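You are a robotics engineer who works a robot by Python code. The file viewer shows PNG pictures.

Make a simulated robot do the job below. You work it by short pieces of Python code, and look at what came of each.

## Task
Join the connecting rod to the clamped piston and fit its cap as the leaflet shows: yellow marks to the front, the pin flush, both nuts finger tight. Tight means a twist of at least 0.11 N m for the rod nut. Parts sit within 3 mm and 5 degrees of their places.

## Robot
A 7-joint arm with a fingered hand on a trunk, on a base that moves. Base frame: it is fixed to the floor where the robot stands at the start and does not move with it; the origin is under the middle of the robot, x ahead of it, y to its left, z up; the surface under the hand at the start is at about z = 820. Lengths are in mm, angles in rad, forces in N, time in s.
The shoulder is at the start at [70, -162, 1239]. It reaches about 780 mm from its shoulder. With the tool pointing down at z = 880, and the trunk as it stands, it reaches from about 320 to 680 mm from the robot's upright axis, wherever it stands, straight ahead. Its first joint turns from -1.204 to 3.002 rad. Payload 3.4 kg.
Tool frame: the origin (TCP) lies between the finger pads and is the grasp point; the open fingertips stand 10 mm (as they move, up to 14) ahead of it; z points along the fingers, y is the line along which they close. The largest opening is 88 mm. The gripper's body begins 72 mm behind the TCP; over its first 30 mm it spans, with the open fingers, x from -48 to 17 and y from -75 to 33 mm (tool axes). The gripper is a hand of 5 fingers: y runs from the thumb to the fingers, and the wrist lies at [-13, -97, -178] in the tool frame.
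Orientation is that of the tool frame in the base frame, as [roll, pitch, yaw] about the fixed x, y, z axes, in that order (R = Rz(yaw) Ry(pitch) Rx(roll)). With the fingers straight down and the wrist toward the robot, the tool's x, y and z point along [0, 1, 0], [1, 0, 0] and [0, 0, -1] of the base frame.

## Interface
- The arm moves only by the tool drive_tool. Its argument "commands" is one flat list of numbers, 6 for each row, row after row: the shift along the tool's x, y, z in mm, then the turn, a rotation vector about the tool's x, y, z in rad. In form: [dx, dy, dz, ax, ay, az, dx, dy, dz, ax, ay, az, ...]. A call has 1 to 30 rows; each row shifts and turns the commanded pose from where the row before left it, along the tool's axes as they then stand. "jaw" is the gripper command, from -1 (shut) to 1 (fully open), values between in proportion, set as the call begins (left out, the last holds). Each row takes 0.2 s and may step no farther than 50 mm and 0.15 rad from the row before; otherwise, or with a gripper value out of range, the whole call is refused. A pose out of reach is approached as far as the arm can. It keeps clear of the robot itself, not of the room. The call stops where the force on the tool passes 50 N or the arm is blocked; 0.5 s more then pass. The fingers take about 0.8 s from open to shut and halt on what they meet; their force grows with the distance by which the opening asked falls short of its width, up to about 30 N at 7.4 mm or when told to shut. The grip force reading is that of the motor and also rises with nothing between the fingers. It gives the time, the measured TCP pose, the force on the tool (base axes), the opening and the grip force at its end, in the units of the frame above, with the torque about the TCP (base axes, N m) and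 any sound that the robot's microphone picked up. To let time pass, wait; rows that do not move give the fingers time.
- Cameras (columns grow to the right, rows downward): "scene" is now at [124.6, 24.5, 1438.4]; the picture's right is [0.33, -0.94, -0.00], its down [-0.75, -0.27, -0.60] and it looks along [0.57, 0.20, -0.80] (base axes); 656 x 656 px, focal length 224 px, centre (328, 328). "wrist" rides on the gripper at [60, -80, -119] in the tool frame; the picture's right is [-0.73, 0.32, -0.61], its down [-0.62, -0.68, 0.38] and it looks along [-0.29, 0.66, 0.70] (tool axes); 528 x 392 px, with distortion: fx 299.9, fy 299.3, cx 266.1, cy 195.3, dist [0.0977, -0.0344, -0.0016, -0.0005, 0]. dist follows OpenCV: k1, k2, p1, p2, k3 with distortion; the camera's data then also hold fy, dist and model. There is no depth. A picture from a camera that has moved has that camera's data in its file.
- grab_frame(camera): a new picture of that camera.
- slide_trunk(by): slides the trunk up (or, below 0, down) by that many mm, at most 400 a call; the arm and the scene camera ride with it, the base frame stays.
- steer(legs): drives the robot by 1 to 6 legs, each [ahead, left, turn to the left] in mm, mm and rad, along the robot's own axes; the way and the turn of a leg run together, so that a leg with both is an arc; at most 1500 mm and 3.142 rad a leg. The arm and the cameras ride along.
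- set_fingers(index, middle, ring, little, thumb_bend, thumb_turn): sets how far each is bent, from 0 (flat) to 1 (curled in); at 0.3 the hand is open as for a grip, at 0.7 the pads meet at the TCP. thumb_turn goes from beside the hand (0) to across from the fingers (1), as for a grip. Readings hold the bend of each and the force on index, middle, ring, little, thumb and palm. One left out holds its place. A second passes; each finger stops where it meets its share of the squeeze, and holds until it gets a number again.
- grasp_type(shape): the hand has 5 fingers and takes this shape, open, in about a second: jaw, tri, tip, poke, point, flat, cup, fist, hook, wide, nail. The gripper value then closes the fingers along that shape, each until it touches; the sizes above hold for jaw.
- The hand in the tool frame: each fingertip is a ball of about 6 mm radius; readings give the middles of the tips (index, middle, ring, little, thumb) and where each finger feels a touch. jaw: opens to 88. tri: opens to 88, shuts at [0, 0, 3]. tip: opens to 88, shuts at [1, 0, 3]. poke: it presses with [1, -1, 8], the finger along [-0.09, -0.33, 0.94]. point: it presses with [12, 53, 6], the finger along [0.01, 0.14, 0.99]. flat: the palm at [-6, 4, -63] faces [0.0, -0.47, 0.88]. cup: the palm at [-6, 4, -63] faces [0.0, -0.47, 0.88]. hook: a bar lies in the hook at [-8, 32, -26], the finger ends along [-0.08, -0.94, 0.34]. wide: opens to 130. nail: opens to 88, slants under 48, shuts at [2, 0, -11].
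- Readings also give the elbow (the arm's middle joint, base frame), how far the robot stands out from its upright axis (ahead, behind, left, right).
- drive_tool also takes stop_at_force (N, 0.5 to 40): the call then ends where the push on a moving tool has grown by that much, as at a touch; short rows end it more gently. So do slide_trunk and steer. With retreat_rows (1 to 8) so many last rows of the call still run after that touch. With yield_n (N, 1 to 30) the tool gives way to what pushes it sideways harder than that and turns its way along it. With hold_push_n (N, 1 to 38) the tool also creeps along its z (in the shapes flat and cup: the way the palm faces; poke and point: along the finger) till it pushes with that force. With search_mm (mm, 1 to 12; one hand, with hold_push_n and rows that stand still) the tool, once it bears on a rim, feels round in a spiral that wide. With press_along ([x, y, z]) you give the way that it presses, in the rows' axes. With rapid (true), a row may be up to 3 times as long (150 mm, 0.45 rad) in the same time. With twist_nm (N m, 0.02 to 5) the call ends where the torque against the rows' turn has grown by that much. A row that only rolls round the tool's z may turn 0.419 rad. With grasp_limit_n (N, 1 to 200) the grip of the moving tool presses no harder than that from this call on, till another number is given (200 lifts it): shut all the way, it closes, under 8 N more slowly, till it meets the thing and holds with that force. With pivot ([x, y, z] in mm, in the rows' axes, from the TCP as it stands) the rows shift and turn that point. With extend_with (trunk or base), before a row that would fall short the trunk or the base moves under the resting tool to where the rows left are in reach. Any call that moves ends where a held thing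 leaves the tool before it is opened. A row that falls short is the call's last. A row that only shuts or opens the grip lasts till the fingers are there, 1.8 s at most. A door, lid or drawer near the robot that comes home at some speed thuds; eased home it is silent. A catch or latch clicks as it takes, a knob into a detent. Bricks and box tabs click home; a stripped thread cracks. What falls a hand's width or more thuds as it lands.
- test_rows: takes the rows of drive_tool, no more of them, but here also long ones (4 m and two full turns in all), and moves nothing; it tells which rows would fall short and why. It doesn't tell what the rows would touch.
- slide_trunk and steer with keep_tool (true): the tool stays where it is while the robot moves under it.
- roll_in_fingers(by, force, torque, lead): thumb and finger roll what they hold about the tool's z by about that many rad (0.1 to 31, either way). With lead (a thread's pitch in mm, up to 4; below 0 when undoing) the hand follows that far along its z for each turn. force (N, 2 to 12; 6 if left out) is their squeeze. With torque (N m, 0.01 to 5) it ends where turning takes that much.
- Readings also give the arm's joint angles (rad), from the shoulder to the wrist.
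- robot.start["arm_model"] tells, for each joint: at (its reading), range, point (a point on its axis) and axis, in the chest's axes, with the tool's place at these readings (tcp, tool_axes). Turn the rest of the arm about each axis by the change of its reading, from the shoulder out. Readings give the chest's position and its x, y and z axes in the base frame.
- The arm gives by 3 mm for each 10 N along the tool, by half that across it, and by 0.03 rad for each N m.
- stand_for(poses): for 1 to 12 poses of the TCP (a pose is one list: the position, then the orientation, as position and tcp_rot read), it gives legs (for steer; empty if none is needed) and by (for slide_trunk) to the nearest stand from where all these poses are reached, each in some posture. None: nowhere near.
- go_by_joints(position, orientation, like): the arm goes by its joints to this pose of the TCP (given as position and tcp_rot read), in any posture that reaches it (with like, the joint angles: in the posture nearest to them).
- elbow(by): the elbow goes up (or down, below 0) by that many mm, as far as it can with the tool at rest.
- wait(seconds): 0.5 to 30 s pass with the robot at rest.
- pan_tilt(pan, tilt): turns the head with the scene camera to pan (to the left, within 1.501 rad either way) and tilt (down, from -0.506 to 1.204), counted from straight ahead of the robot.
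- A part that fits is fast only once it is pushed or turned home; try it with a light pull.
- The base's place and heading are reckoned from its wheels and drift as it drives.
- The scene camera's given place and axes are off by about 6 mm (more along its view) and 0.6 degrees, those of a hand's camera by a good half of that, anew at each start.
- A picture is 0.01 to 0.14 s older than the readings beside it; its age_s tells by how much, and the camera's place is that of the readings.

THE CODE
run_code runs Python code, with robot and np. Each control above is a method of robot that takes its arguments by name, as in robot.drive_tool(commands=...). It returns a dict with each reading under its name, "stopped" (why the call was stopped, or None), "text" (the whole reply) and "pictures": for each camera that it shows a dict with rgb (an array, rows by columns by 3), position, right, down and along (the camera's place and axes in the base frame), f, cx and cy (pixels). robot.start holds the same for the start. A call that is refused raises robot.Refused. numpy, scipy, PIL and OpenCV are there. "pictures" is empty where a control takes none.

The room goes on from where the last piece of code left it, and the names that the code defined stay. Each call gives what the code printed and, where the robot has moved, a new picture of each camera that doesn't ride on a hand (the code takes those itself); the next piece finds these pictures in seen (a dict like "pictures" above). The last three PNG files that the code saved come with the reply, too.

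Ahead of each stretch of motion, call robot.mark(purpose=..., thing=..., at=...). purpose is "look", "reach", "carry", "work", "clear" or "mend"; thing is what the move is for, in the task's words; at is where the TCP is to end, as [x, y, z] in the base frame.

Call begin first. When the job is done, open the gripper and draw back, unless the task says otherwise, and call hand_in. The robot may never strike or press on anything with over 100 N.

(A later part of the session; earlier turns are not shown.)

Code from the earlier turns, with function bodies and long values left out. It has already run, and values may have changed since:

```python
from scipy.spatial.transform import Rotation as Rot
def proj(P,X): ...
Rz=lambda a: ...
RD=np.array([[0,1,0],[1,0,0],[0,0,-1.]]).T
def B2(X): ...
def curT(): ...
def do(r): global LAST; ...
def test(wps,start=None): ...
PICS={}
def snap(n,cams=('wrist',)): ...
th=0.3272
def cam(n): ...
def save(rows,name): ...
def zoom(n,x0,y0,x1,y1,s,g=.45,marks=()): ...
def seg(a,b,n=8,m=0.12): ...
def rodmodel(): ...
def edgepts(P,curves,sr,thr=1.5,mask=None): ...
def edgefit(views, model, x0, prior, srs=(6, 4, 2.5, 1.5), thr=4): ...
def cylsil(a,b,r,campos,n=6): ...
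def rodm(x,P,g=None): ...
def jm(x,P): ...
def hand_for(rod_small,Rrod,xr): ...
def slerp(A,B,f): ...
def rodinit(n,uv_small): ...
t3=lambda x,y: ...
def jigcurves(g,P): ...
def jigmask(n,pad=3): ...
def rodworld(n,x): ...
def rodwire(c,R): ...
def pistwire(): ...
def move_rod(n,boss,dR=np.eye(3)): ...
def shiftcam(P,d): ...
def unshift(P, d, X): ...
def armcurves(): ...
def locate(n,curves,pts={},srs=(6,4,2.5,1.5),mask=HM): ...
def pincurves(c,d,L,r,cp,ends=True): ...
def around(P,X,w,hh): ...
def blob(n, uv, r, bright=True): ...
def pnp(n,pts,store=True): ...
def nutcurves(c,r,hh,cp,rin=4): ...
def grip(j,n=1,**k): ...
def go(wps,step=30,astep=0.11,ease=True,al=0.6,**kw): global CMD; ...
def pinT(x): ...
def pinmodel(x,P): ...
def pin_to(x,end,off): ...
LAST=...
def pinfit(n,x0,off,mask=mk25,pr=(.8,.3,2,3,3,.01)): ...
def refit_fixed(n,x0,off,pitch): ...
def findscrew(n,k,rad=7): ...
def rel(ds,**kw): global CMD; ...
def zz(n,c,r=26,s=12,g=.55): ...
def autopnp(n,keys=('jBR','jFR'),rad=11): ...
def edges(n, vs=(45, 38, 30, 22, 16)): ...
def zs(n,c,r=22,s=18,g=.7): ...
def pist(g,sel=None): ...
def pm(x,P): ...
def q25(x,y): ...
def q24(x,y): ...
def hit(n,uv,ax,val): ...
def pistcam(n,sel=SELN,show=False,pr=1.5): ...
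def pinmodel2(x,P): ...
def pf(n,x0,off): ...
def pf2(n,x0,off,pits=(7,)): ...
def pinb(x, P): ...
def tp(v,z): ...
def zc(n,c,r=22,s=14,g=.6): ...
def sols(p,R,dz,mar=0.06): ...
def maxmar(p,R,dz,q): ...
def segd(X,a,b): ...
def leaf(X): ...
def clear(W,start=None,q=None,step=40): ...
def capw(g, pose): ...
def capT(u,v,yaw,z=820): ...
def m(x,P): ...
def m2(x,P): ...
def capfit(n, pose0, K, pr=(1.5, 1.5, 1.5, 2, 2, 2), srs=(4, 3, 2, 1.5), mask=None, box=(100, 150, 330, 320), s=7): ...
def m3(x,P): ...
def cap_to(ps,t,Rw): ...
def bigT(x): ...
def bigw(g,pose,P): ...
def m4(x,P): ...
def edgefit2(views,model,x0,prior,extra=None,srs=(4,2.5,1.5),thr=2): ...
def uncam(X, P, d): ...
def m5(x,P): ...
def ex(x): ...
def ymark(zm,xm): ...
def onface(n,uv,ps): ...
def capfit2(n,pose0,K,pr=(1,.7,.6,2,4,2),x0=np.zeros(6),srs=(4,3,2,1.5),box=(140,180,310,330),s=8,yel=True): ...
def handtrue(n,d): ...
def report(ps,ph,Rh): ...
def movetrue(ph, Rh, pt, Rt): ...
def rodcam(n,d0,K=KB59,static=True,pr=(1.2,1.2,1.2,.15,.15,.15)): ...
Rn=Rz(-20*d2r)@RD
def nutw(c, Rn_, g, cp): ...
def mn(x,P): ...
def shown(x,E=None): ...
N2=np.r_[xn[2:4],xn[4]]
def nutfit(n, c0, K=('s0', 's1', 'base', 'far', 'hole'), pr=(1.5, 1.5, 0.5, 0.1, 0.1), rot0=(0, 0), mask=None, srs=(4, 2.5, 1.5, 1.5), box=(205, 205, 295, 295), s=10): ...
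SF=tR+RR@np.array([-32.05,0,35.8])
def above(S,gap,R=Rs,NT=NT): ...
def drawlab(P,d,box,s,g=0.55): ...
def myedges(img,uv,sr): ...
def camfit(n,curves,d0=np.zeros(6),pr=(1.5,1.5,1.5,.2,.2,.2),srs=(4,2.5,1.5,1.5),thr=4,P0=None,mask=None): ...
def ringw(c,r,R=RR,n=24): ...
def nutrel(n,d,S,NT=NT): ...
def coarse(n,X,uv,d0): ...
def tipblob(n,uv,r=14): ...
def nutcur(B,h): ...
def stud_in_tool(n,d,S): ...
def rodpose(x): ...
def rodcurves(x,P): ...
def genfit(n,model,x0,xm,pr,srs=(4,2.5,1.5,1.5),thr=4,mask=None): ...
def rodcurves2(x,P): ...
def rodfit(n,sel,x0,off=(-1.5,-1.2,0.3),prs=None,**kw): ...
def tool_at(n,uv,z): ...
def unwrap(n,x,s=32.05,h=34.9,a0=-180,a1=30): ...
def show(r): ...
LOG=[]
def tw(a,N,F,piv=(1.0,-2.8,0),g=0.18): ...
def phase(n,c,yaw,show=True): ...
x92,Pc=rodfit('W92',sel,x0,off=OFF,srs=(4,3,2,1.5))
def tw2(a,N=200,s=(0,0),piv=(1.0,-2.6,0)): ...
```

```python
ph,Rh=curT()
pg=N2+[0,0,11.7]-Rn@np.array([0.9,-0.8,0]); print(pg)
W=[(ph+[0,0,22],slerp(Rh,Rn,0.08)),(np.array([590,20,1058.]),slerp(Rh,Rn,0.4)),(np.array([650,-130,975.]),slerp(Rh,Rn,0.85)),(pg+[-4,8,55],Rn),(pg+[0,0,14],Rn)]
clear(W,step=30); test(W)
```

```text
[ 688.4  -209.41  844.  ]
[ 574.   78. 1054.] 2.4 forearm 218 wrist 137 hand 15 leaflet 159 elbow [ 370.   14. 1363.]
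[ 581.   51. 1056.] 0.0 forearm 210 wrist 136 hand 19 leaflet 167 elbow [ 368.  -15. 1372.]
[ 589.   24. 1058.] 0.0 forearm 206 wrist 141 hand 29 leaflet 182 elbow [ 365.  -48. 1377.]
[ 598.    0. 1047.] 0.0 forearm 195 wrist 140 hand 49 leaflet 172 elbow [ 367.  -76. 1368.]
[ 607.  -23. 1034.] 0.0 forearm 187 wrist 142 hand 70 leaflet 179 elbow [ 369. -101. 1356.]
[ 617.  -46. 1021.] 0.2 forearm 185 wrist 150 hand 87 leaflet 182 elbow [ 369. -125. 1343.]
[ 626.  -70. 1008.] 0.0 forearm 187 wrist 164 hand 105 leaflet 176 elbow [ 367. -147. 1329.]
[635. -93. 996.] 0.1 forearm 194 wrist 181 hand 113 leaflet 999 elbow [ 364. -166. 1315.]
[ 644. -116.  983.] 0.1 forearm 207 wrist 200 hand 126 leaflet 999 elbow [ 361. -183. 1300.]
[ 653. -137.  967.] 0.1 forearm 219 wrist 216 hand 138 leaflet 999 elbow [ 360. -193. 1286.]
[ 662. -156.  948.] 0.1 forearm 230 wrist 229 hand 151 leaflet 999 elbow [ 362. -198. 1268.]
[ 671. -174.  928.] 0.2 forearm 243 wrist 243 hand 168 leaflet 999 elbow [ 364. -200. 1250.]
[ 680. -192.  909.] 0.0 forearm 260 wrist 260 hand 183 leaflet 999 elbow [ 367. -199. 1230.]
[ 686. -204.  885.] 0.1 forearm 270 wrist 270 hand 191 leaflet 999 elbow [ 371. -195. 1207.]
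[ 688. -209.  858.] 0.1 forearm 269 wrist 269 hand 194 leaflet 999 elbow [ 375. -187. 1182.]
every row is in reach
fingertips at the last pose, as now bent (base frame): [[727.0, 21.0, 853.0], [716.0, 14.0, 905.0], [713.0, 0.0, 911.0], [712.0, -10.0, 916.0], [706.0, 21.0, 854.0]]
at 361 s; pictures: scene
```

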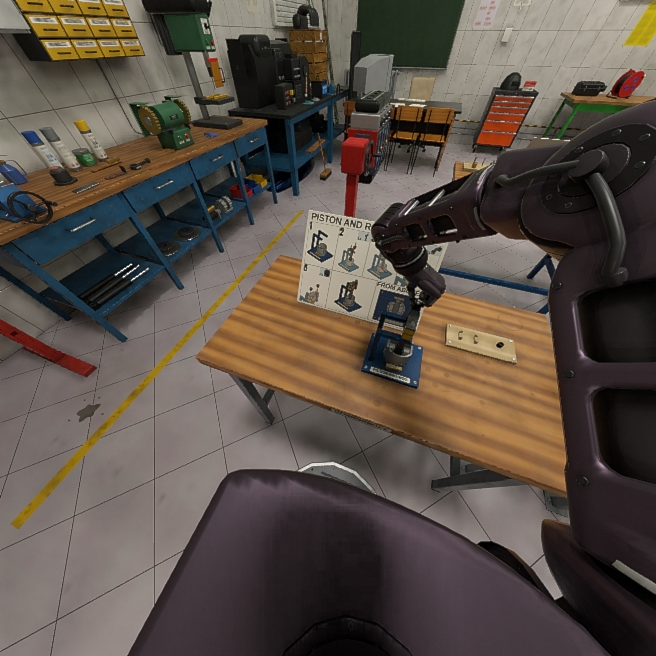

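```python
robot.mark(purpose='clear',thing='rod nut',at=B2(ph+[0,0,20]).tolist())
r=robot.drive_tool(commands=[0]*12+[0,0,-3,0,0,0, 0,0,-7,0,0,-0.02, 0,0,-10,0,0,-0.05],jaw=-0.38); do(r); show(r)
snap('97',('wrist',))
robot.mark(purpose='reach',thing='rod nut',at=B2(pg).tolist())
CMD=None
r=go(W[1:],step=30)
snap('98',('wrist','scene'))
o=nutfit('W98',[0.9,-0.8,15.7],K=('s0','s1','base','far','hole'),pr=(3,3,0.7,.1,.1),srs=(6,4,2.5,1.5),box=(195,215,285,305))
save([[zoom('W97',150,200,330,380,5),o[2]]],'c98.png')
```

```text
stop: None | pos [ 571.86   83.44 1050.2 ] rot(deg vs down) [  0.06   0.16 -79.87] | F [-0.06  0.44  0.9 ] T [-0.01 -0.01 -0.05] | w 27.7 gf 0.0 [0.0, 0.0, 0.1, 0.0, 0.0, 0.0] | q [2.166, -0.117, -2.506, 1.354, -1.072, 1.41, -0.73] chest z 1204.8 t 362.9
    joints allow a turn about the tool's z of : [0.0, -1.92]
   tool F [ 0.  -0.4 -0.9] Tz 0.050 tips [-0.6, 20.3, 3.7]  [0.2, -20.3, 2.5]
stop: None | pos [ 688.27 -211.42  858.3 ] rot(deg vs down) [ -0.06  -0.32 -19.88] | F [-0.03 -0.09  0.  ] T [-0.02 -0.02 -0.02] | w 27.7 gf 0.2 [0.0, 0.0, 0.1, 0.1, 0.0, 0.0] | q [1.466, 0.675, -2.121, 0.948, -1.906, 0.552, -2.107] chest z 1205.9 t 366.5
    joints allow a turn about the tool's z of : [0.873, -0.175]
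W98 nut in tool [ 2.49 -2.34 15.79  0.01  0.02] [0.22 0.32 0.53 0.1  0.1 ] 0.28
at 366 s; pictures: scene, c98.png
```

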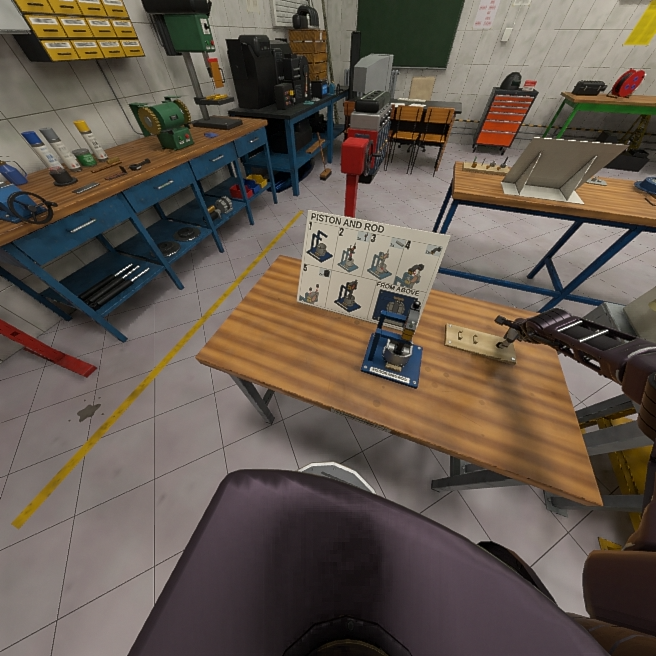

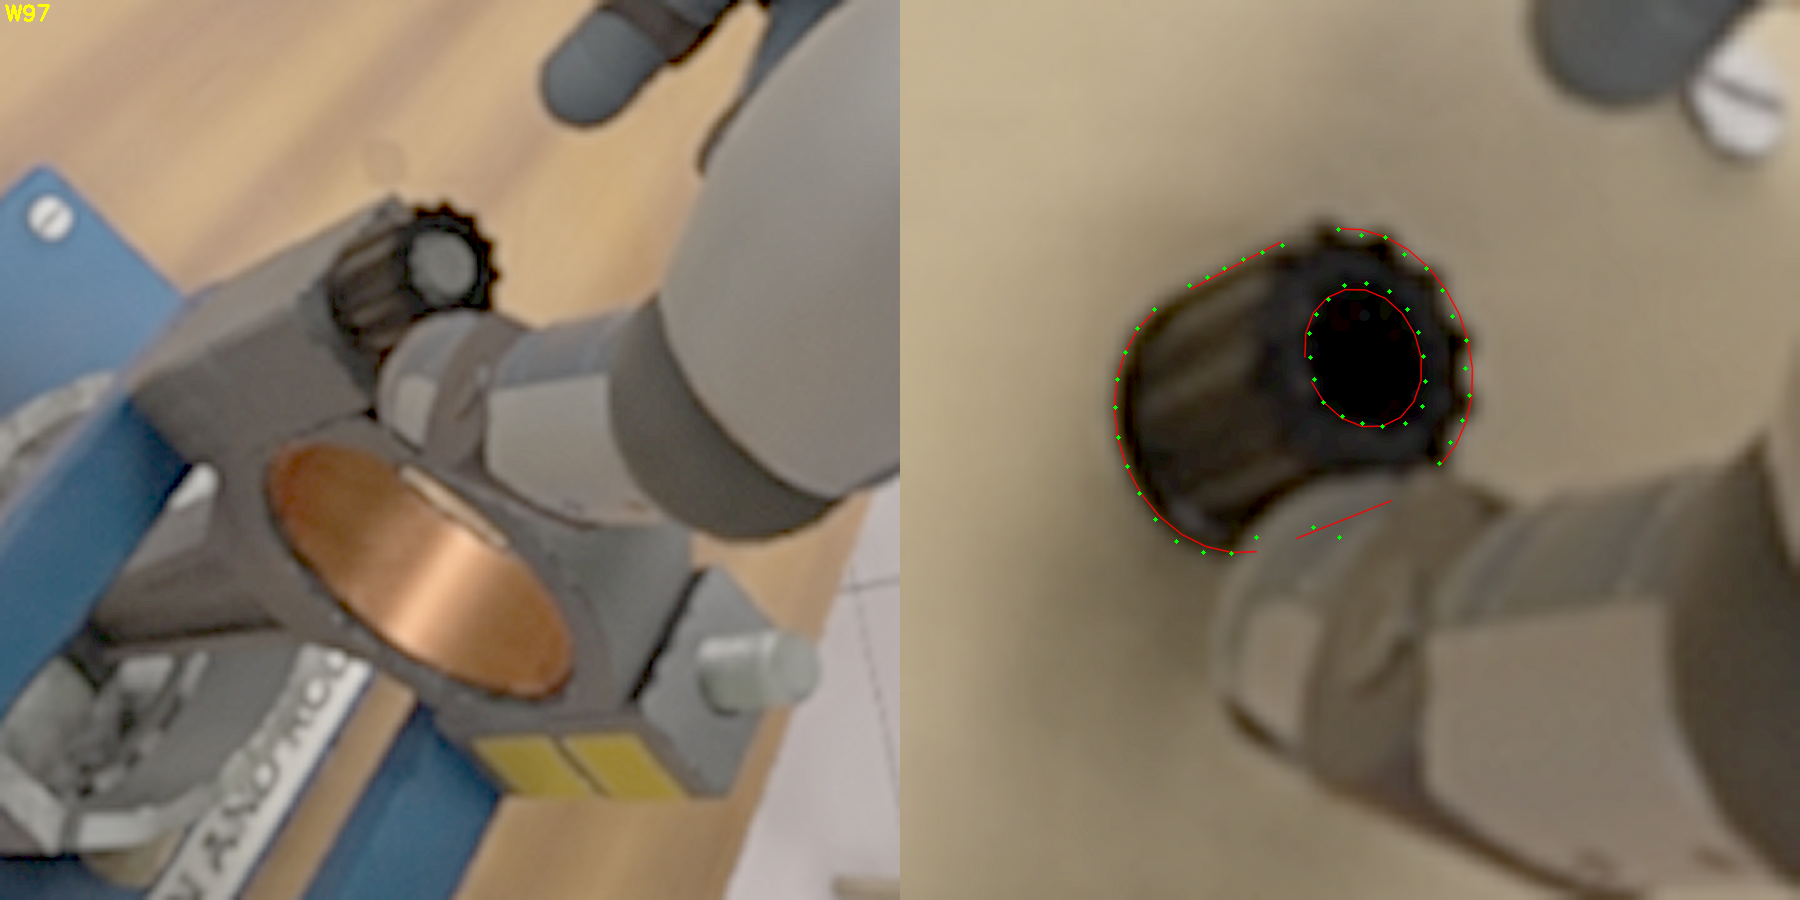

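```python
r=robot.drive_tool(commands=[0.9,-1.0,3.5,0,0,0, 0.6,-0.6,4.5,0,0,0, 0,0,3.8,0,0,0, 0,0,2.3,0,0,0],stop_at_force=3); do(r)
r=robot.drive_tool(commands=[0]*6,jaw=-1,grasp_limit_n=8); do(r); show(r)
if r['touch'][0] and r['touch'][4] and 10<r['gripper_width']<17:
    robot.mark(purpose='carry',thing='rod nut',at=B2(SF+[0,3,4]).tolist())
    r=rel([[0,0,4],[0,0,9],[0,0,13]]); show(r)
snap('99',('wrist',))
o=nutfit('W99',[0.9,-0.6,1.7],K=('s1','base','far','hole'),pr=(3,3,0.5,.1,.1),srs=(4,2.5,1.5))
save([[zoom('W99',170,190,320,340,6),o[2]]],'c99.png')
```

```text
stop: None | pos [ 687.04 -209.42  841.9 ] rot(deg vs down) [ -0.06  -0.32 -20.  ] | F [-0.12  0.57 -0.4 ] T [0.02 0.03 0.03] | w 27.7 gf 0.1 [0.0, 0.0, 0.1, 0.0, 0.0, 0.1] | q [1.429, 0.658, -2.119, 0.915, -1.918, 0.527, -2.093] chest z 1205.9 t 367.7
    joints allow a turn about the tool's z of : [0.873, -0.175]
stop: None | pos [ 687.11 -209.23  841.9 ] rot(deg vs down) [  0.01  -0.27 -20.  ] | F [-0.03 -0.41  0.3 ] T [0.02 0.02 0.  ] | w 11.0 gf 8.3 [7.5, 0.0, 0.1, 0.0, 7.4, 0.0] | q [1.429, 0.658, -2.119, 0.915, -1.918, 0.527, -2.093] chest z 1205.9 t 369.2
    mean force : [-0.18, -0.01, 0.07]
    touch : [[0.3, 7.7, 2.5], None, None, None, [0.1, -7.9, 1.6]]
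    joints allow a turn about the tool's z of : [0.873, -0.175]
   tool F [-0.4  0.1 -0.3] Tz 0.000 tips [0.0, 11.1, 2.8]  [-0.3, -13.0, 2.7]
stop: None | pos [ 688.31 -208.48  868.7 ] rot(deg vs down) [ -0.05  -0.26 -19.94] | F [-0.88  0.19 -0.4 ] T [-0.05 -0.02  0.02] | w 10.7 gf 8.2 [7.5, 0.0, 0.0, 0.1, 7.6, 0.0] | q [1.492, 0.691, -2.117, 0.99, -1.927, 0.578, -2.087] chest z 1205.9 t 370.3
    touch : [[1.0, 8.1, 3.1], None, None, None, [0.2, -7.7, 1.6]]
    joints allow a turn about the tool's z of : [0.873, -0.175]
   tool F [-0.1 -0.9  0.4] Tz -0.020 tips [-0.6, 11.1, 3.7]  [0.8, -11.6, 1.8]
W99 nut in tool [1.3  0.26 1.32 0.   0.  ] [0.2  0.32 0.43 0.1  0.1 ] 0.22
at 370 s; pictures: scene, c99.png
```

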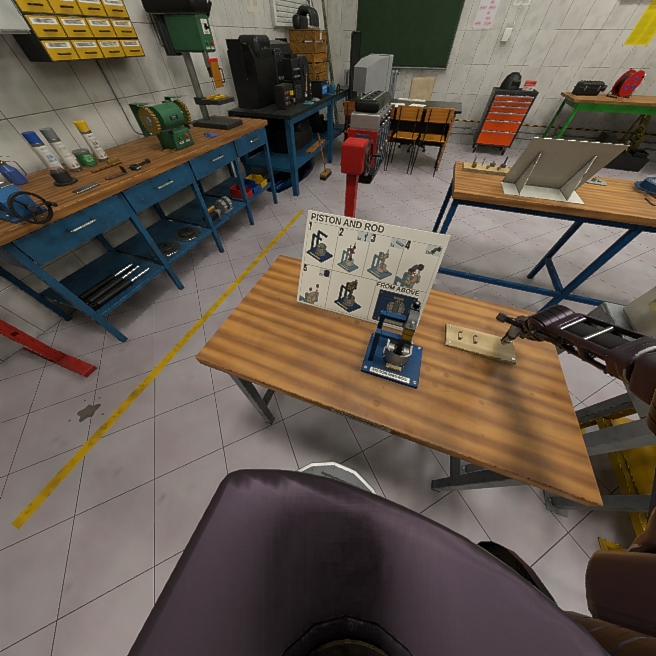

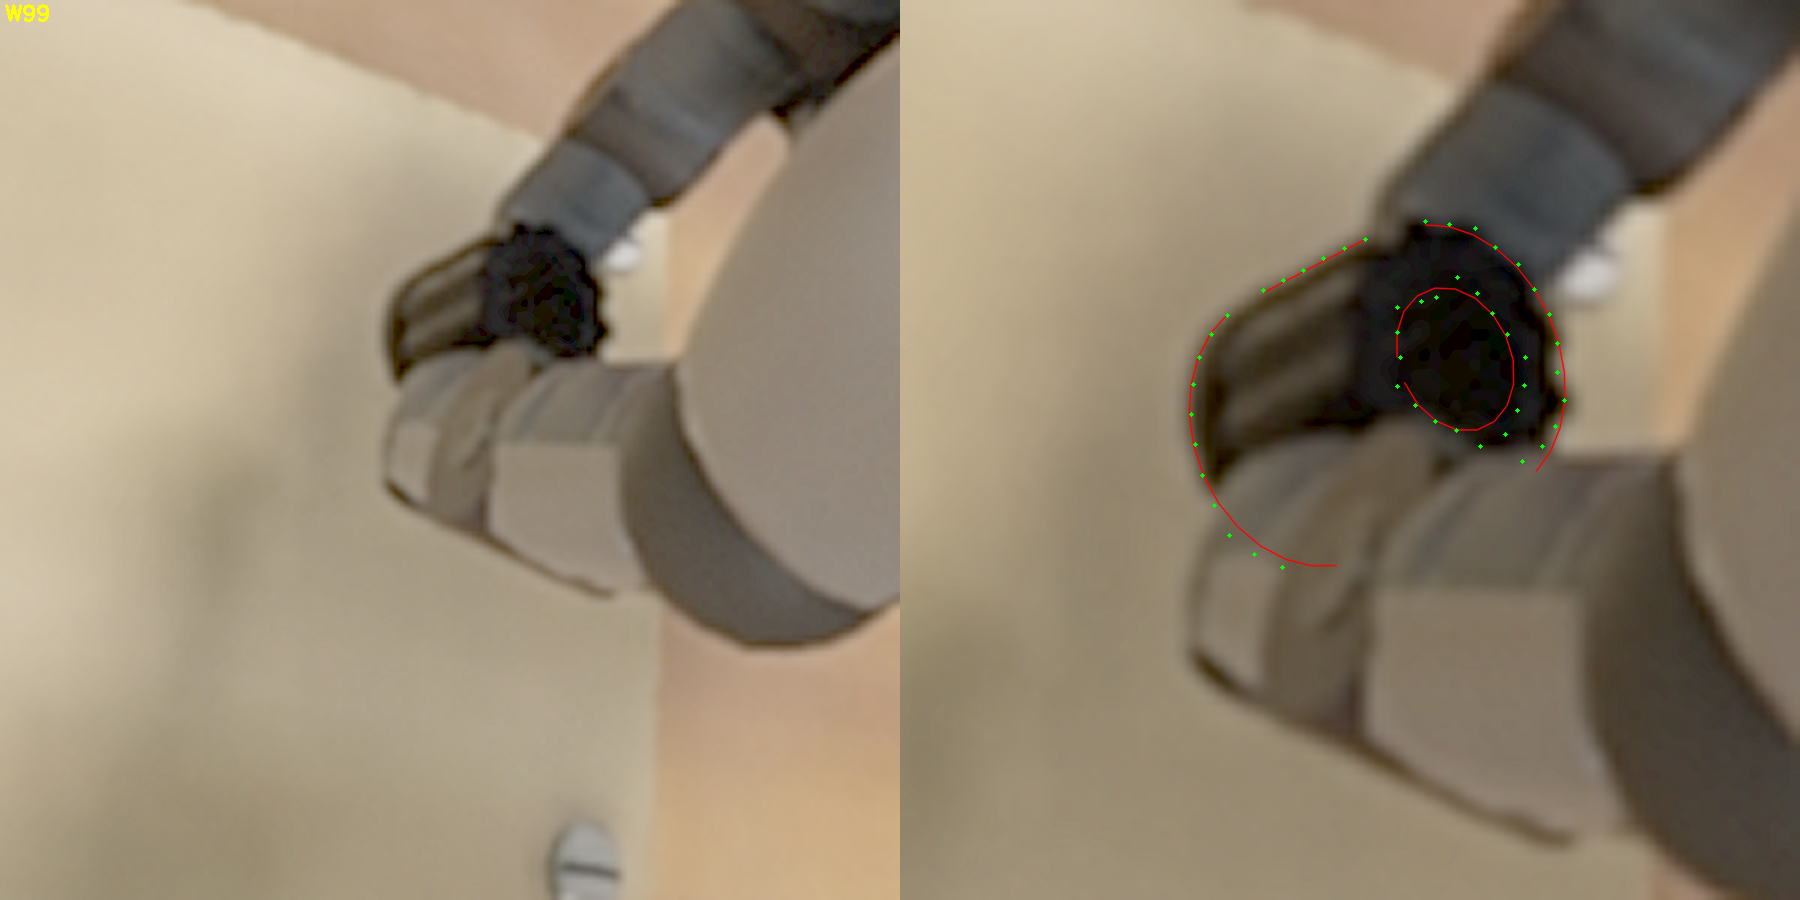

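```python
NT2=np.array([1.15,0.4,10.6])
_L=LAST
def stud_in_tool(n,d,S):
    P=cam(n); Pc=shiftcam(P,d); ph,Rh=P['tcp']; ph=Rz(th).T@np.array(ph); Rh=Rz(th).T@np.array(Rh); dR=Rot.from_rotvec(d[3:]).as_matrix()
    pht=Pc['position']+dR@(ph-P['position']); Rht=dR@Rh
    return Rht.T@(S-pht)
print(cam('W97')['tcp'][0],PICS['W97']['tcp'][0],B2(np.array([571.86,83.44,1050.2])))
sel={'ob':(12,19),'al':(0,33),'ar':(2,20),'Blb':(0,6),'Lvo':(0,5),'Bt':(0,24),'Rbf':(0,6),'Ft0':(0,9),'Ft1':(0,9),'Flb':(0,6),'Rvo':(0,5),'Rti':(0,7),'Rto':(0,7),'Lto':(0,7),'Rtb':(0,3)}
x0=x92.copy(); x0[3]=-0.3; x0[5]=-1; t,R=rodpose(x0[:6]); x0[9:]=0
d0=coarse('W97',[t+R@[32.05,0,35.8]],[[150+443/5,200+265/5]],[-1,-1,-1,0,0,0]); print(d0); x0[6:9]=d0[:3]
x97,Pc=rodfit('W97',sel,x0,off=np.array([-1.2,-1,-1.2]),srs=(4,3,2,1.5))
bx=(160,220,330,375)
save([[drawlab(Pc,rodcurves2(x97[:6],Pc),bx,5.5),zoom('W97',*bx,5.5)]],'c97b.png')
bx2=(385,290,435,360)
save([[zoom('S67',*bx2,12),zoom('S74',*bx2,12),zoom('S98',*bx2,12)]],'c97c.png')
```

```text
[ 514.7  262.8 1050.2] [ 514.7  262.8 1050.2] [ 514.7  262.8 1050.2]
[ 0.89 -0.29 -2.06  0.    0.    0.  ]
x [-0.03 -0.16  0.07 -0.04 -0.21 -1.84 -0.66 -0.88 -2.01  0.1  -0.02  0.06] sd [0.3  1.24 0.4  0.27 0.22 0.33 1.02 1.13 0.71 0.24 0.2  0.29] n 124 med 0.33
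{'ob': -0.09, 'al': -0.01, 'ar': 0.27, 'Blb': 0.48, 'Lvo': 0.07, 'Bt': -0.01, 'Rbf': 0.48, 'Ft0': -0.21, 'Ft1': -0.49, 'Flb': 0.65, 'Rvo': 0.17, 'Rti': 0.3, 'Rto': -0.2, 'Lto': -0.82, 'Rtb': -0.61}
rear tip [ 571.7   83.6 1031.4] front tip [ 507.6   85.7 1031.1]
rear tip in tool [ 0.54 -0.77 16.64]
front tip in tool [-62.15 -14.13  16.96]
at 370 s; pictures: c97b.png, c97c.png
```

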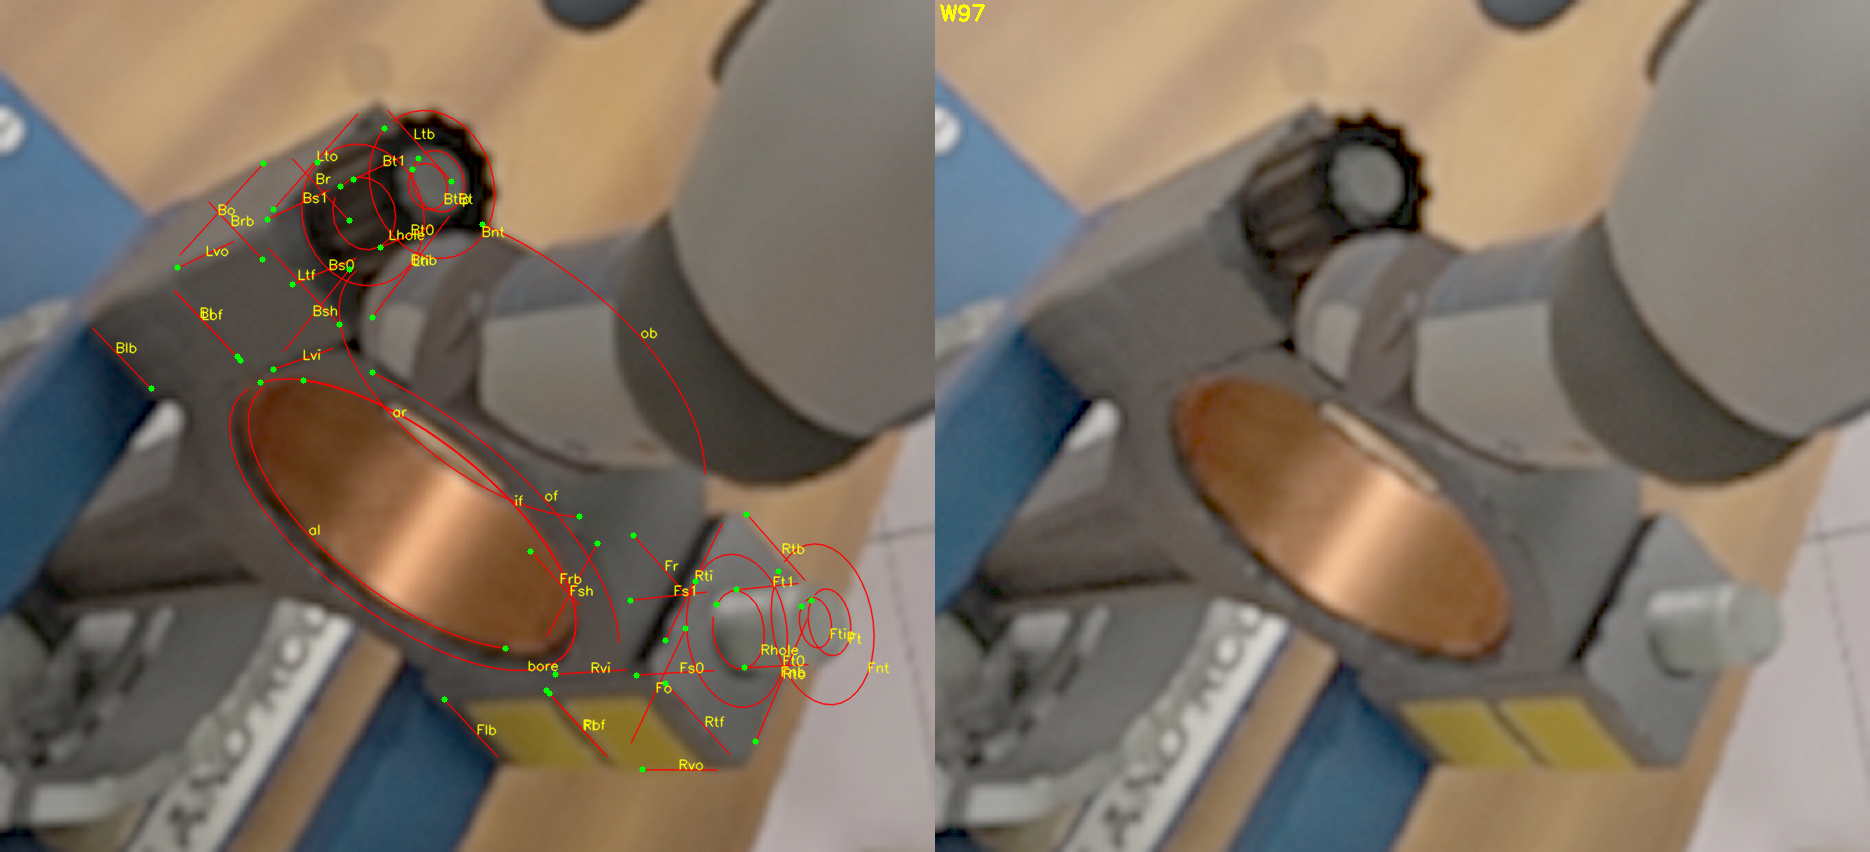

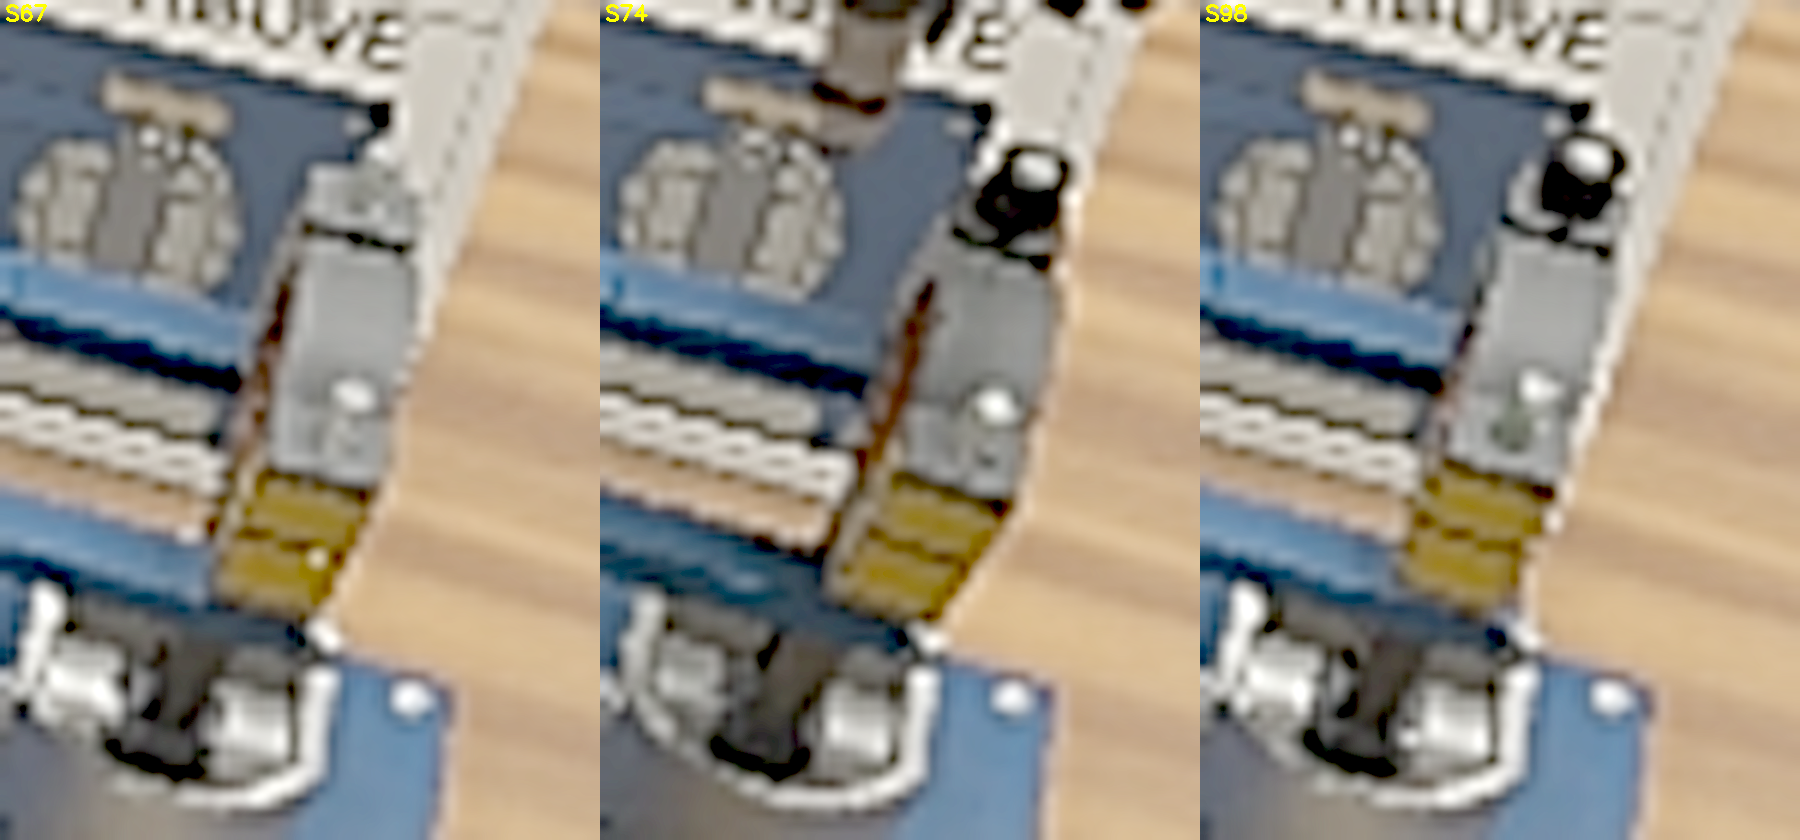

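```python
SF2=np.array([507.8,85.4,1031.1]); OF2=np.array([-1.2,-1.0,-1.3])
Rf=Rz(-45*np.pi/180)@RD
pf=SF2+[0,0,7]-Rf@NT2-OF2; print(pf)
p0,R0=curT()
W=[(np.array([672,-190,925.]),slerp(R0,Rf,0.1)),(np.array([585,-80,1035.]),slerp(R0,Rf,0.55)),(np.array([524,35,1067.]),slerp(R0,Rf,0.95)),(pf+[1,-6,12],Rf),(pf,Rf)]
clear(W,step=30); test(W)
```

```text
[ 507.9    85.87 1050.  ]
[ 681. -200.  895.] 0.1 forearm 265 wrist 265 hand 187 leaflet 999 elbow [ 355. -222. 1190.]
[ 673. -191.  922.] 0.1 forearm 260 wrist 260 hand 184 leaflet 999 elbow [ 348. -231. 1208.]
[ 660. -174.  941.] 0.1 forearm 247 wrist 247 hand 166 leaflet 999 elbow [ 342. -237. 1223.]
[ 645. -156.  959.] 0.0 forearm 236 wrist 234 hand 150 leaflet 999 elbow [ 338. -241. 1235.]
[ 631. -138.  977.] 0.0 forearm 228 wrist 221 hand 138 leaflet 999 elbow [ 335. -242. 1246.]
[ 617. -121.  994.] 0.0 forearm 220 wrist 210 hand 131 leaflet 999 elbow [ 334. -241. 1257.]
[ 603. -103. 1012.] 0.0 forearm 217 wrist 200 hand 128 leaflet 999 elbow [ 334. -238. 1268.]
[ 589.  -85. 1030.] 0.0 forearm 218 wrist 194 hand 130 leaflet 999 elbow [ 335. -233. 1279.]
[ 575.  -62. 1040.] 0.0 forearm 213 wrist 181 hand 116 leaflet 245 elbow [ 341. -218. 1297.]
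[ 562.  -37. 1047.] 0.0 forearm 209 wrist 166 hand 95 leaflet 256 elbow [ 348. -195. 1321.]
[ 549.  -12. 1054.] 0.0 forearm 210 wrist 156 hand 70 leaflet 248 elbow [ 352. -169. 1343.]
[ 536.   13. 1061.] 0.0 forearm 215 wrist 151 hand 48 leaflet 239 elbow [ 355. -142. 1361.]
[ 523.   38. 1067.] 0.0 forearm 223 wrist 150 hand 36 leaflet 224 elbow [ 356. -114. 1376.]
[ 514.   65. 1064.] 0.2 forearm 226 wrist 146 hand 31 leaflet 199 elbow [ 360.  -86. 1380.]
[ 508.   86. 1050.] 0.0 forearm 220 wrist 136 hand 10 leaflet 198 elbow [ 368.  -64. 1374.]
every row is in reach
fingertips at the last pose, as now bent (base frame): [[464.0, 240.0, 1047.0], [450.0, 240.0, 1100.0], [441.0, 230.0, 1105.0], [435.0, 221.0, 1110.0], [444.0, 252.0, 1049.0]]
at 370 s; pictures: scene
```

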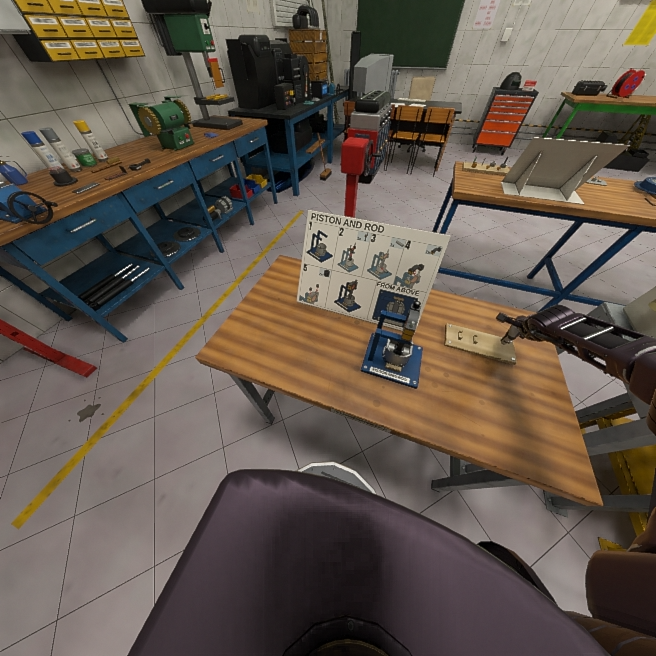

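```python
CMD=None
r=go(W,step=30); show(r)
snap('100',('wrist','scene'))
P=cam('W100'); Pc=shiftcam(P,np.r_[OF2,0,0,0])
bx=(110,120,290,320)
save([[drawlab(Pc,rodcurves2(x97[:6],Pc),bx,5),zoom('W100',*bx,5)]],'c100.png')
```

```text
stop: None | pos [ 508.52   85.39 1050.9 ] rot(deg vs down) [  0.28  -0.09 -45.09] | F [ 0.48  1.1  -0.1 ] T [-0.02  0.06  0.02] | w 10.6 gf 7.9 [7.8, 0.0, 0.0, 0.0, 7.7, 0.1] | q [2.248, 0.141, -2.276, 1.958, -1.564, 1.306, -0.728] chest z 1206.8 t 374.2
    touch : [[0.0, 7.9, 2.9], None, None, None, [0.1, -7.8, 1.7]]
    joints allow a turn about the tool's z of : [0.873, -1.571]
   tool F [ 1.1 -0.4  0.1] Tz -0.020 tips [-0.6, 11.1, 3.7]  [0.2, -11.5, 2.0]
at 374 s; pictures: scene, c100.png
```

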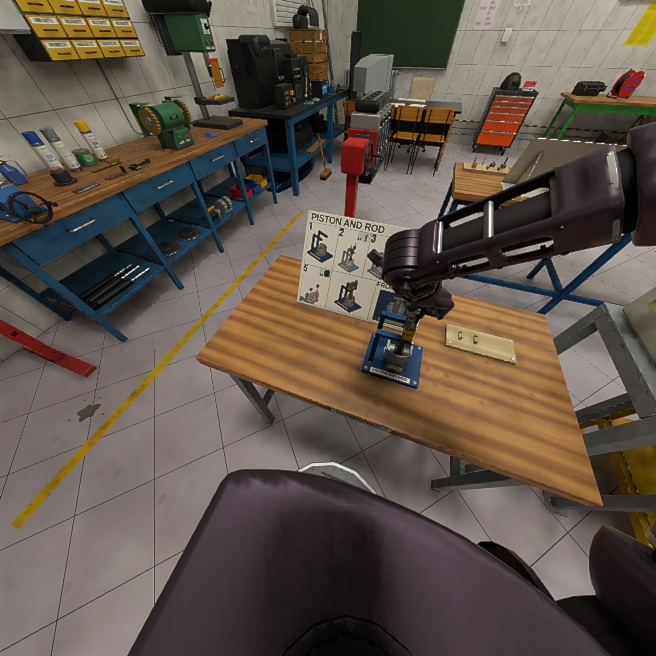

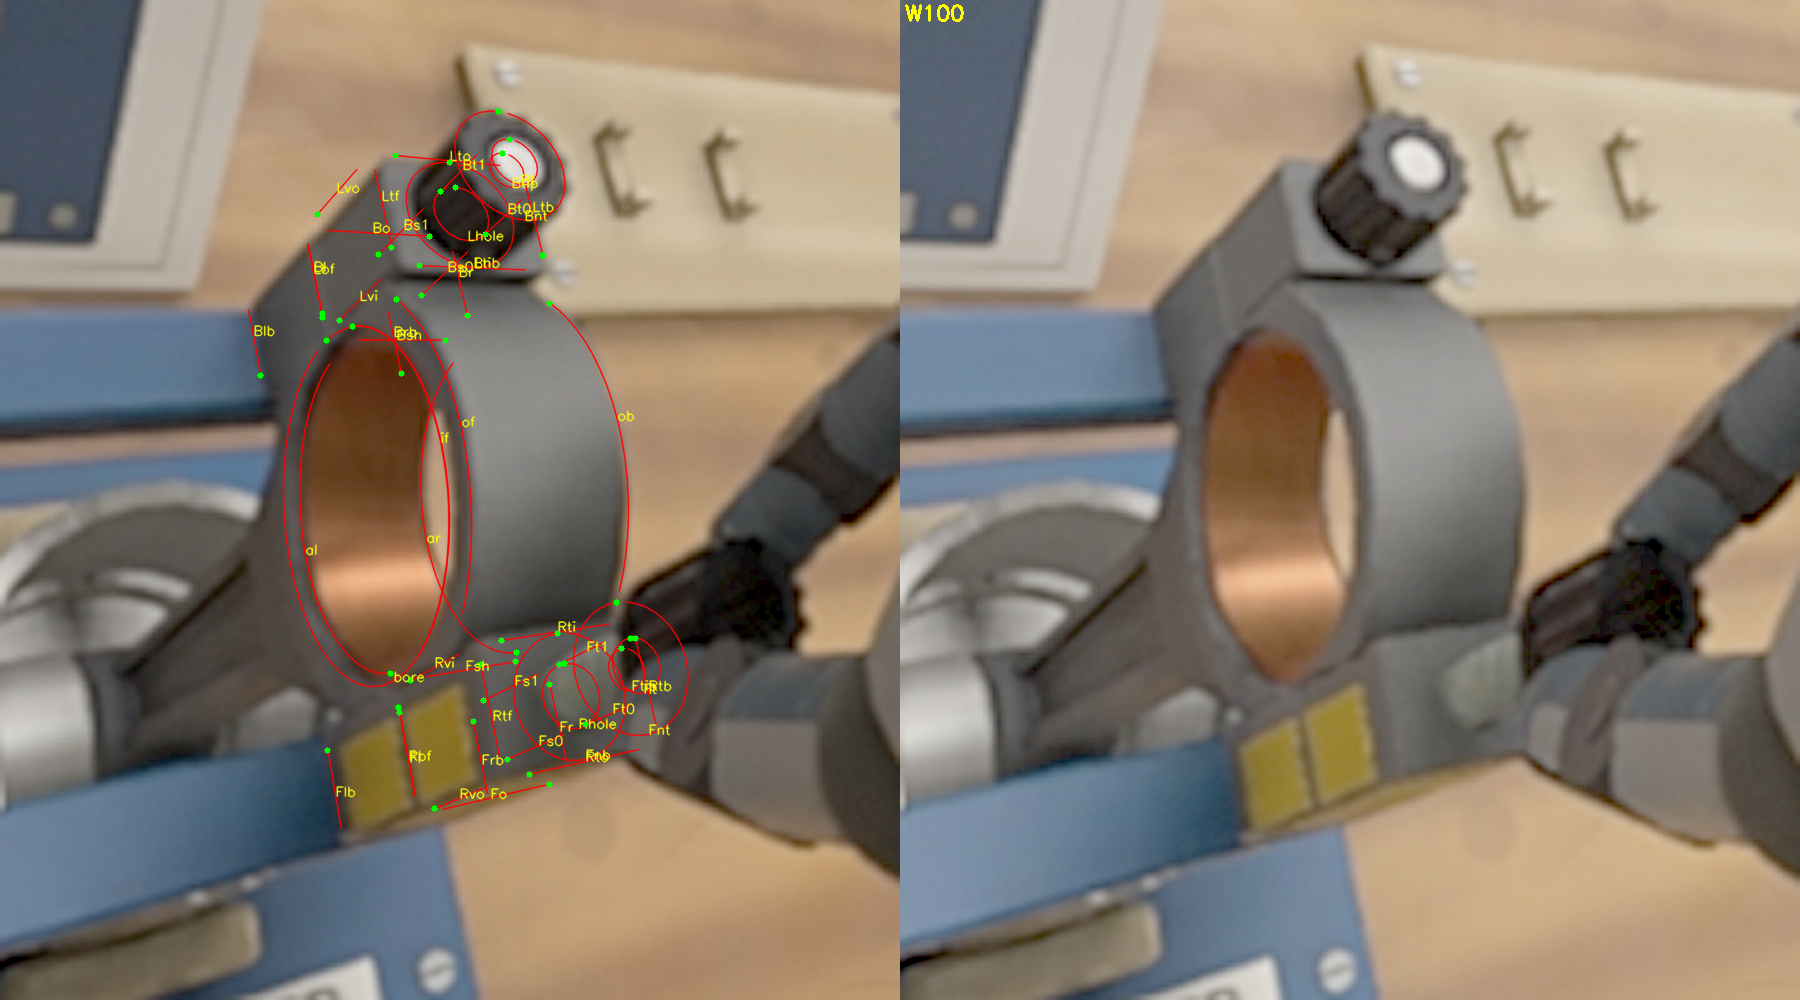

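```python
selF={'ob':(0,19),'of':(0,19),'al':(0,33),'ar':(10,25),'if':(8,22),'Blb':(0,6),'Lvo':(0,5),'Bt':(0,24),'Rbf':(0,6),'Lbf':(0,6),'Flb':(0,6),'Rti':(0,7),'Rto':(0,5),'Lto':(0,2),'Ltf':(0,6),'Rtf':(0,6),'Ft1':(0,5),'Ft0':(0,4)}
x0=x97.copy(); x0[6:9]=OF2; x0[9:]=0
x100,Pc=rodfit('W100',selF,x0,off=OF2,srs=(3,2,1.5))
o=nutfit('W100',[1.2,0.3,1.4],K=('s1','base','far'),pr=(3,3,0.4,.1,.1),srs=(3,2.5,1.5))
save([[drawlab(Pc,rodcurves2(x100[:6],Pc),bx,5)[:900],o[2]]],'c100b.png')
```

```text
x [ 0.01 -0.77 -0.1   0.02  0.08 -2.   -1.41 -0.44  0.19  0.05 -0.07  0.01] sd [0.3  1.39 0.41 0.27 0.21 0.32 0.94 1.26 0.69 0.25 0.21 0.28] n 162 med 0.23
{'ob': -0.28, 'of': 0.02, 'al': -0.05, 'ar': 0.0, 'if': 0.03, 'Blb': 0.86, 'Lvo': -1.55, 'Bt': -0.07, 'Rbf': 0.08, 'Lbf': 1.15, 'Flb': 1.23, 'Rti': -0.08, 'Lto': -0.24, 'Ltf': -0.37, 'Rtf': -1.08, 'Ft1': 0.01, 'Ft0': 0.07}
rear tip [ 572.6   82.7 1031.1] front tip [ 508.5   85.  1031.2]
rear tip in tool [44.46 47.75 20.25]
front tip in tool [ 0.68  0.93 19.88]
W100 nut in tool [ 1.47  0.01  1.34  0.01 -0.01] [0.18 0.29 0.37 0.1  0.1 ] 0.29
at 374 s; pictures: c100b.png
```

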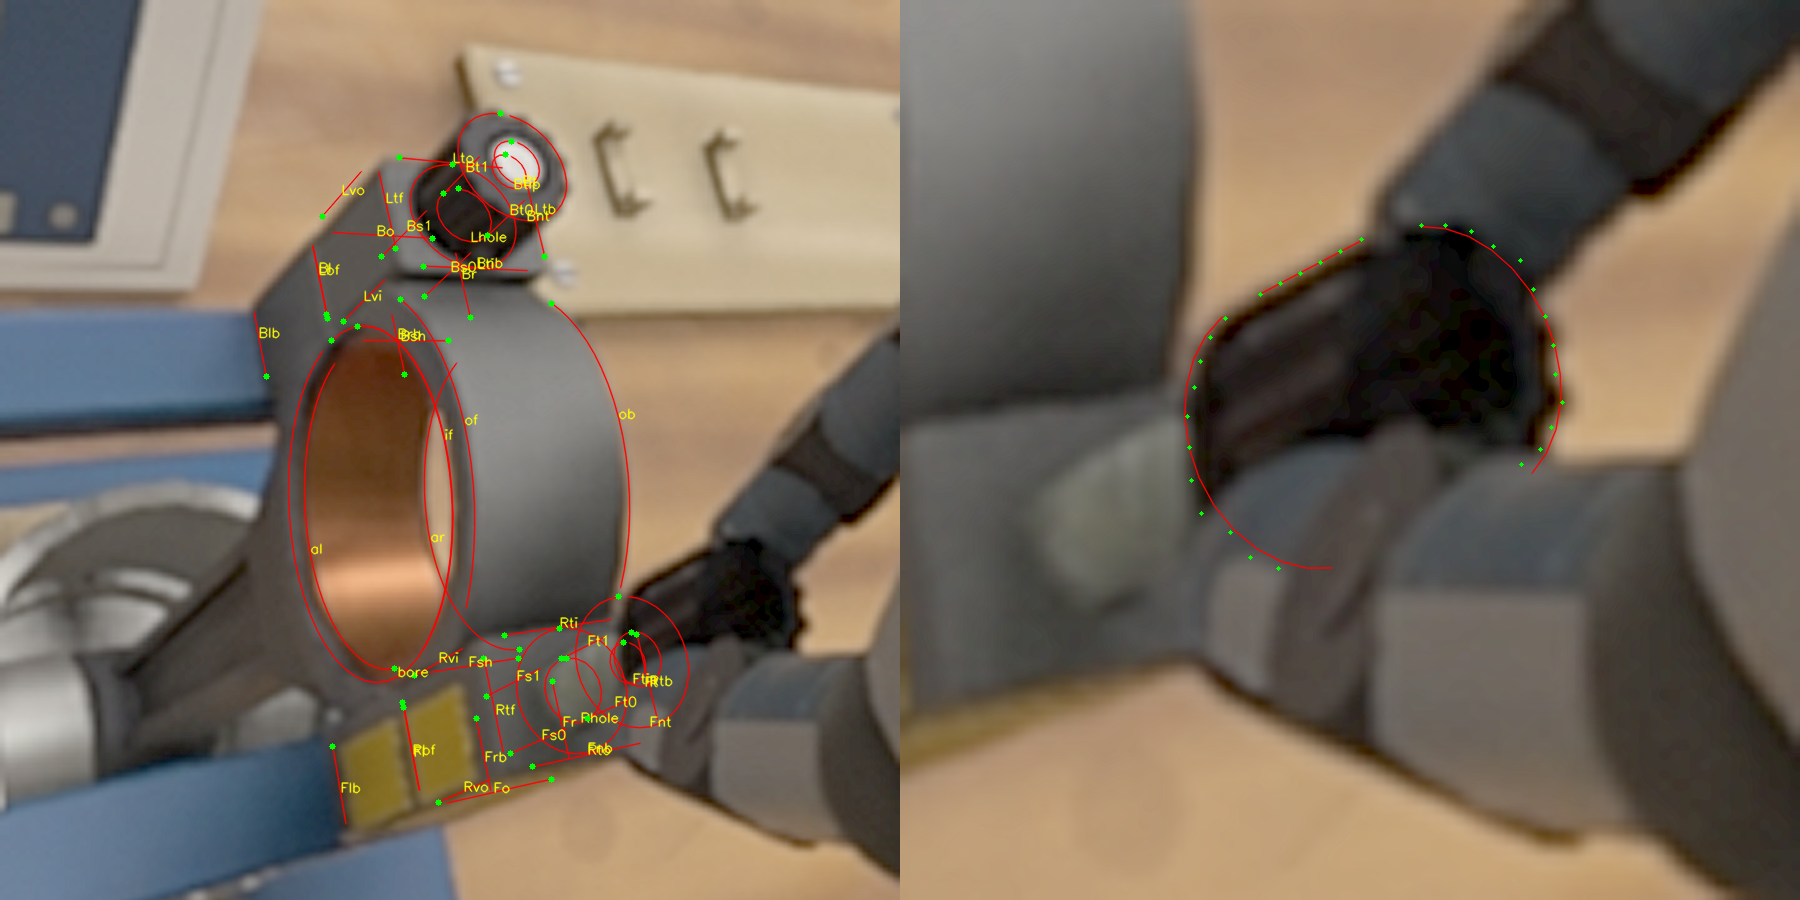

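```python
cm=[-0.4,0.4,3.5,0,0,0, 0,0,3.5,0,0,0]+[0,0,1.5,0,0,0]*5+[0,0,1.0,0,0,0]*6
r=robot.drive_tool(commands=cm,stop_at_force=2.5); do(r); show(r)
snap('101',('wrist',))
x0=x100.copy()
P=cam('W101'); t,R=rodpose(x0[:6])
uv=tipblob('W101',proj(shiftcam(P,np.r_[x0[6:9],0,0,0]),[t+R@[32.05,0,35.8]])[0],7)
x0[6:9]=coarse('W101',[t+R@[32.05,0,35.8]],[uv],np.r_[x0[6:9],0,0,0])[:3]
selF2={k:v for k,v in selF.items() if k not in('Ft0','Ft1','Rto')}
x101,Pc=rodfit('W101',selF2,x0,off=OF2,srs=(3,2,1.5))
o=nutfit('W101',[1.2,0.3,1.4],K=('s1','base','far'),pr=(3,3,0.4,.1,.1),srs=(3,2.5,1.5))
bx=(120,105,300,285)
save([[drawlab(Pc,rodcurves2(x101[:6],Pc),bx,5)[:900],o[2]]],'c101.png')
```

```text
stop: stopped in row 12: the force on the tool changed by as much as was asked; the commanded pose now lies on the row's line, as far along as the tool got | pos [ 508.24   85.49 1034.8 ] rot(deg vs down) [  0.28  -0.09 -45.09] | F [-1.11 -0.78  1.9 ] T [-0.02 -0.    0.03] | w 10.7 gf 7.7 [7.6, 0.1, 0.0, 0.1, 7.9, 0.0] | q [2.21, 0.129, -2.293, 1.962, -1.6, 1.292, -0.691] chest z 1206.8 t 377.0
    touch : [[-0.3, 7.1, 3.2], None, None, None, [-0.6, -8.5, 2.9]]
    joints allow a turn about the tool's z of : [0.873, -1.571]
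    stopped in row 12 : the force on the tool changed by as much as was asked; the commanded pose now lies on the row's line, as far along as the tool got
   tool F [-1.3 -0.2 -1.9] Tz -0.030 tips [0.1, 11.6, 3.2]  [-0.4, -12.6, 1.8]
x [ 0.   -0.84 -0.07 -0.    0.03 -1.97 -1.2  -0.39 -0.33  0.08 -0.07  0.02] sd [0.3  1.4  0.4  0.28 0.21 0.33 0.9  1.28 0.69 0.25 0.21 0.28] n 151 med 0.23
{'ob': -0.33, 'of': 0.13, 'al': 0.2, 'ar': -0.24, 'if': 0.17, 'Blb': 1.24, 'Lvo': -1.5, 'Bt': -0.08, 'Rbf': 0.01, 'Lbf': -0.61, 'Flb': 1.38, 'Rti': -0.2, 'Lto': -0.44, 'Ltf': -0.06, 'Rtf': -0.37}
rear tip [ 572.4   82.8 1031.1] front tip [ 508.4   85.  1031.1]
rear tip in tool [44.36 47.82  3.53]
front tip in tool [0.57 1.02 3.22]
W101 nut in tool [ 0.89  0.12  1.4   0.01 -0.01] [0.18 0.29 0.37 0.1  0.1 ] 0.22
at 377 s; pictures: scene, c101.png
```

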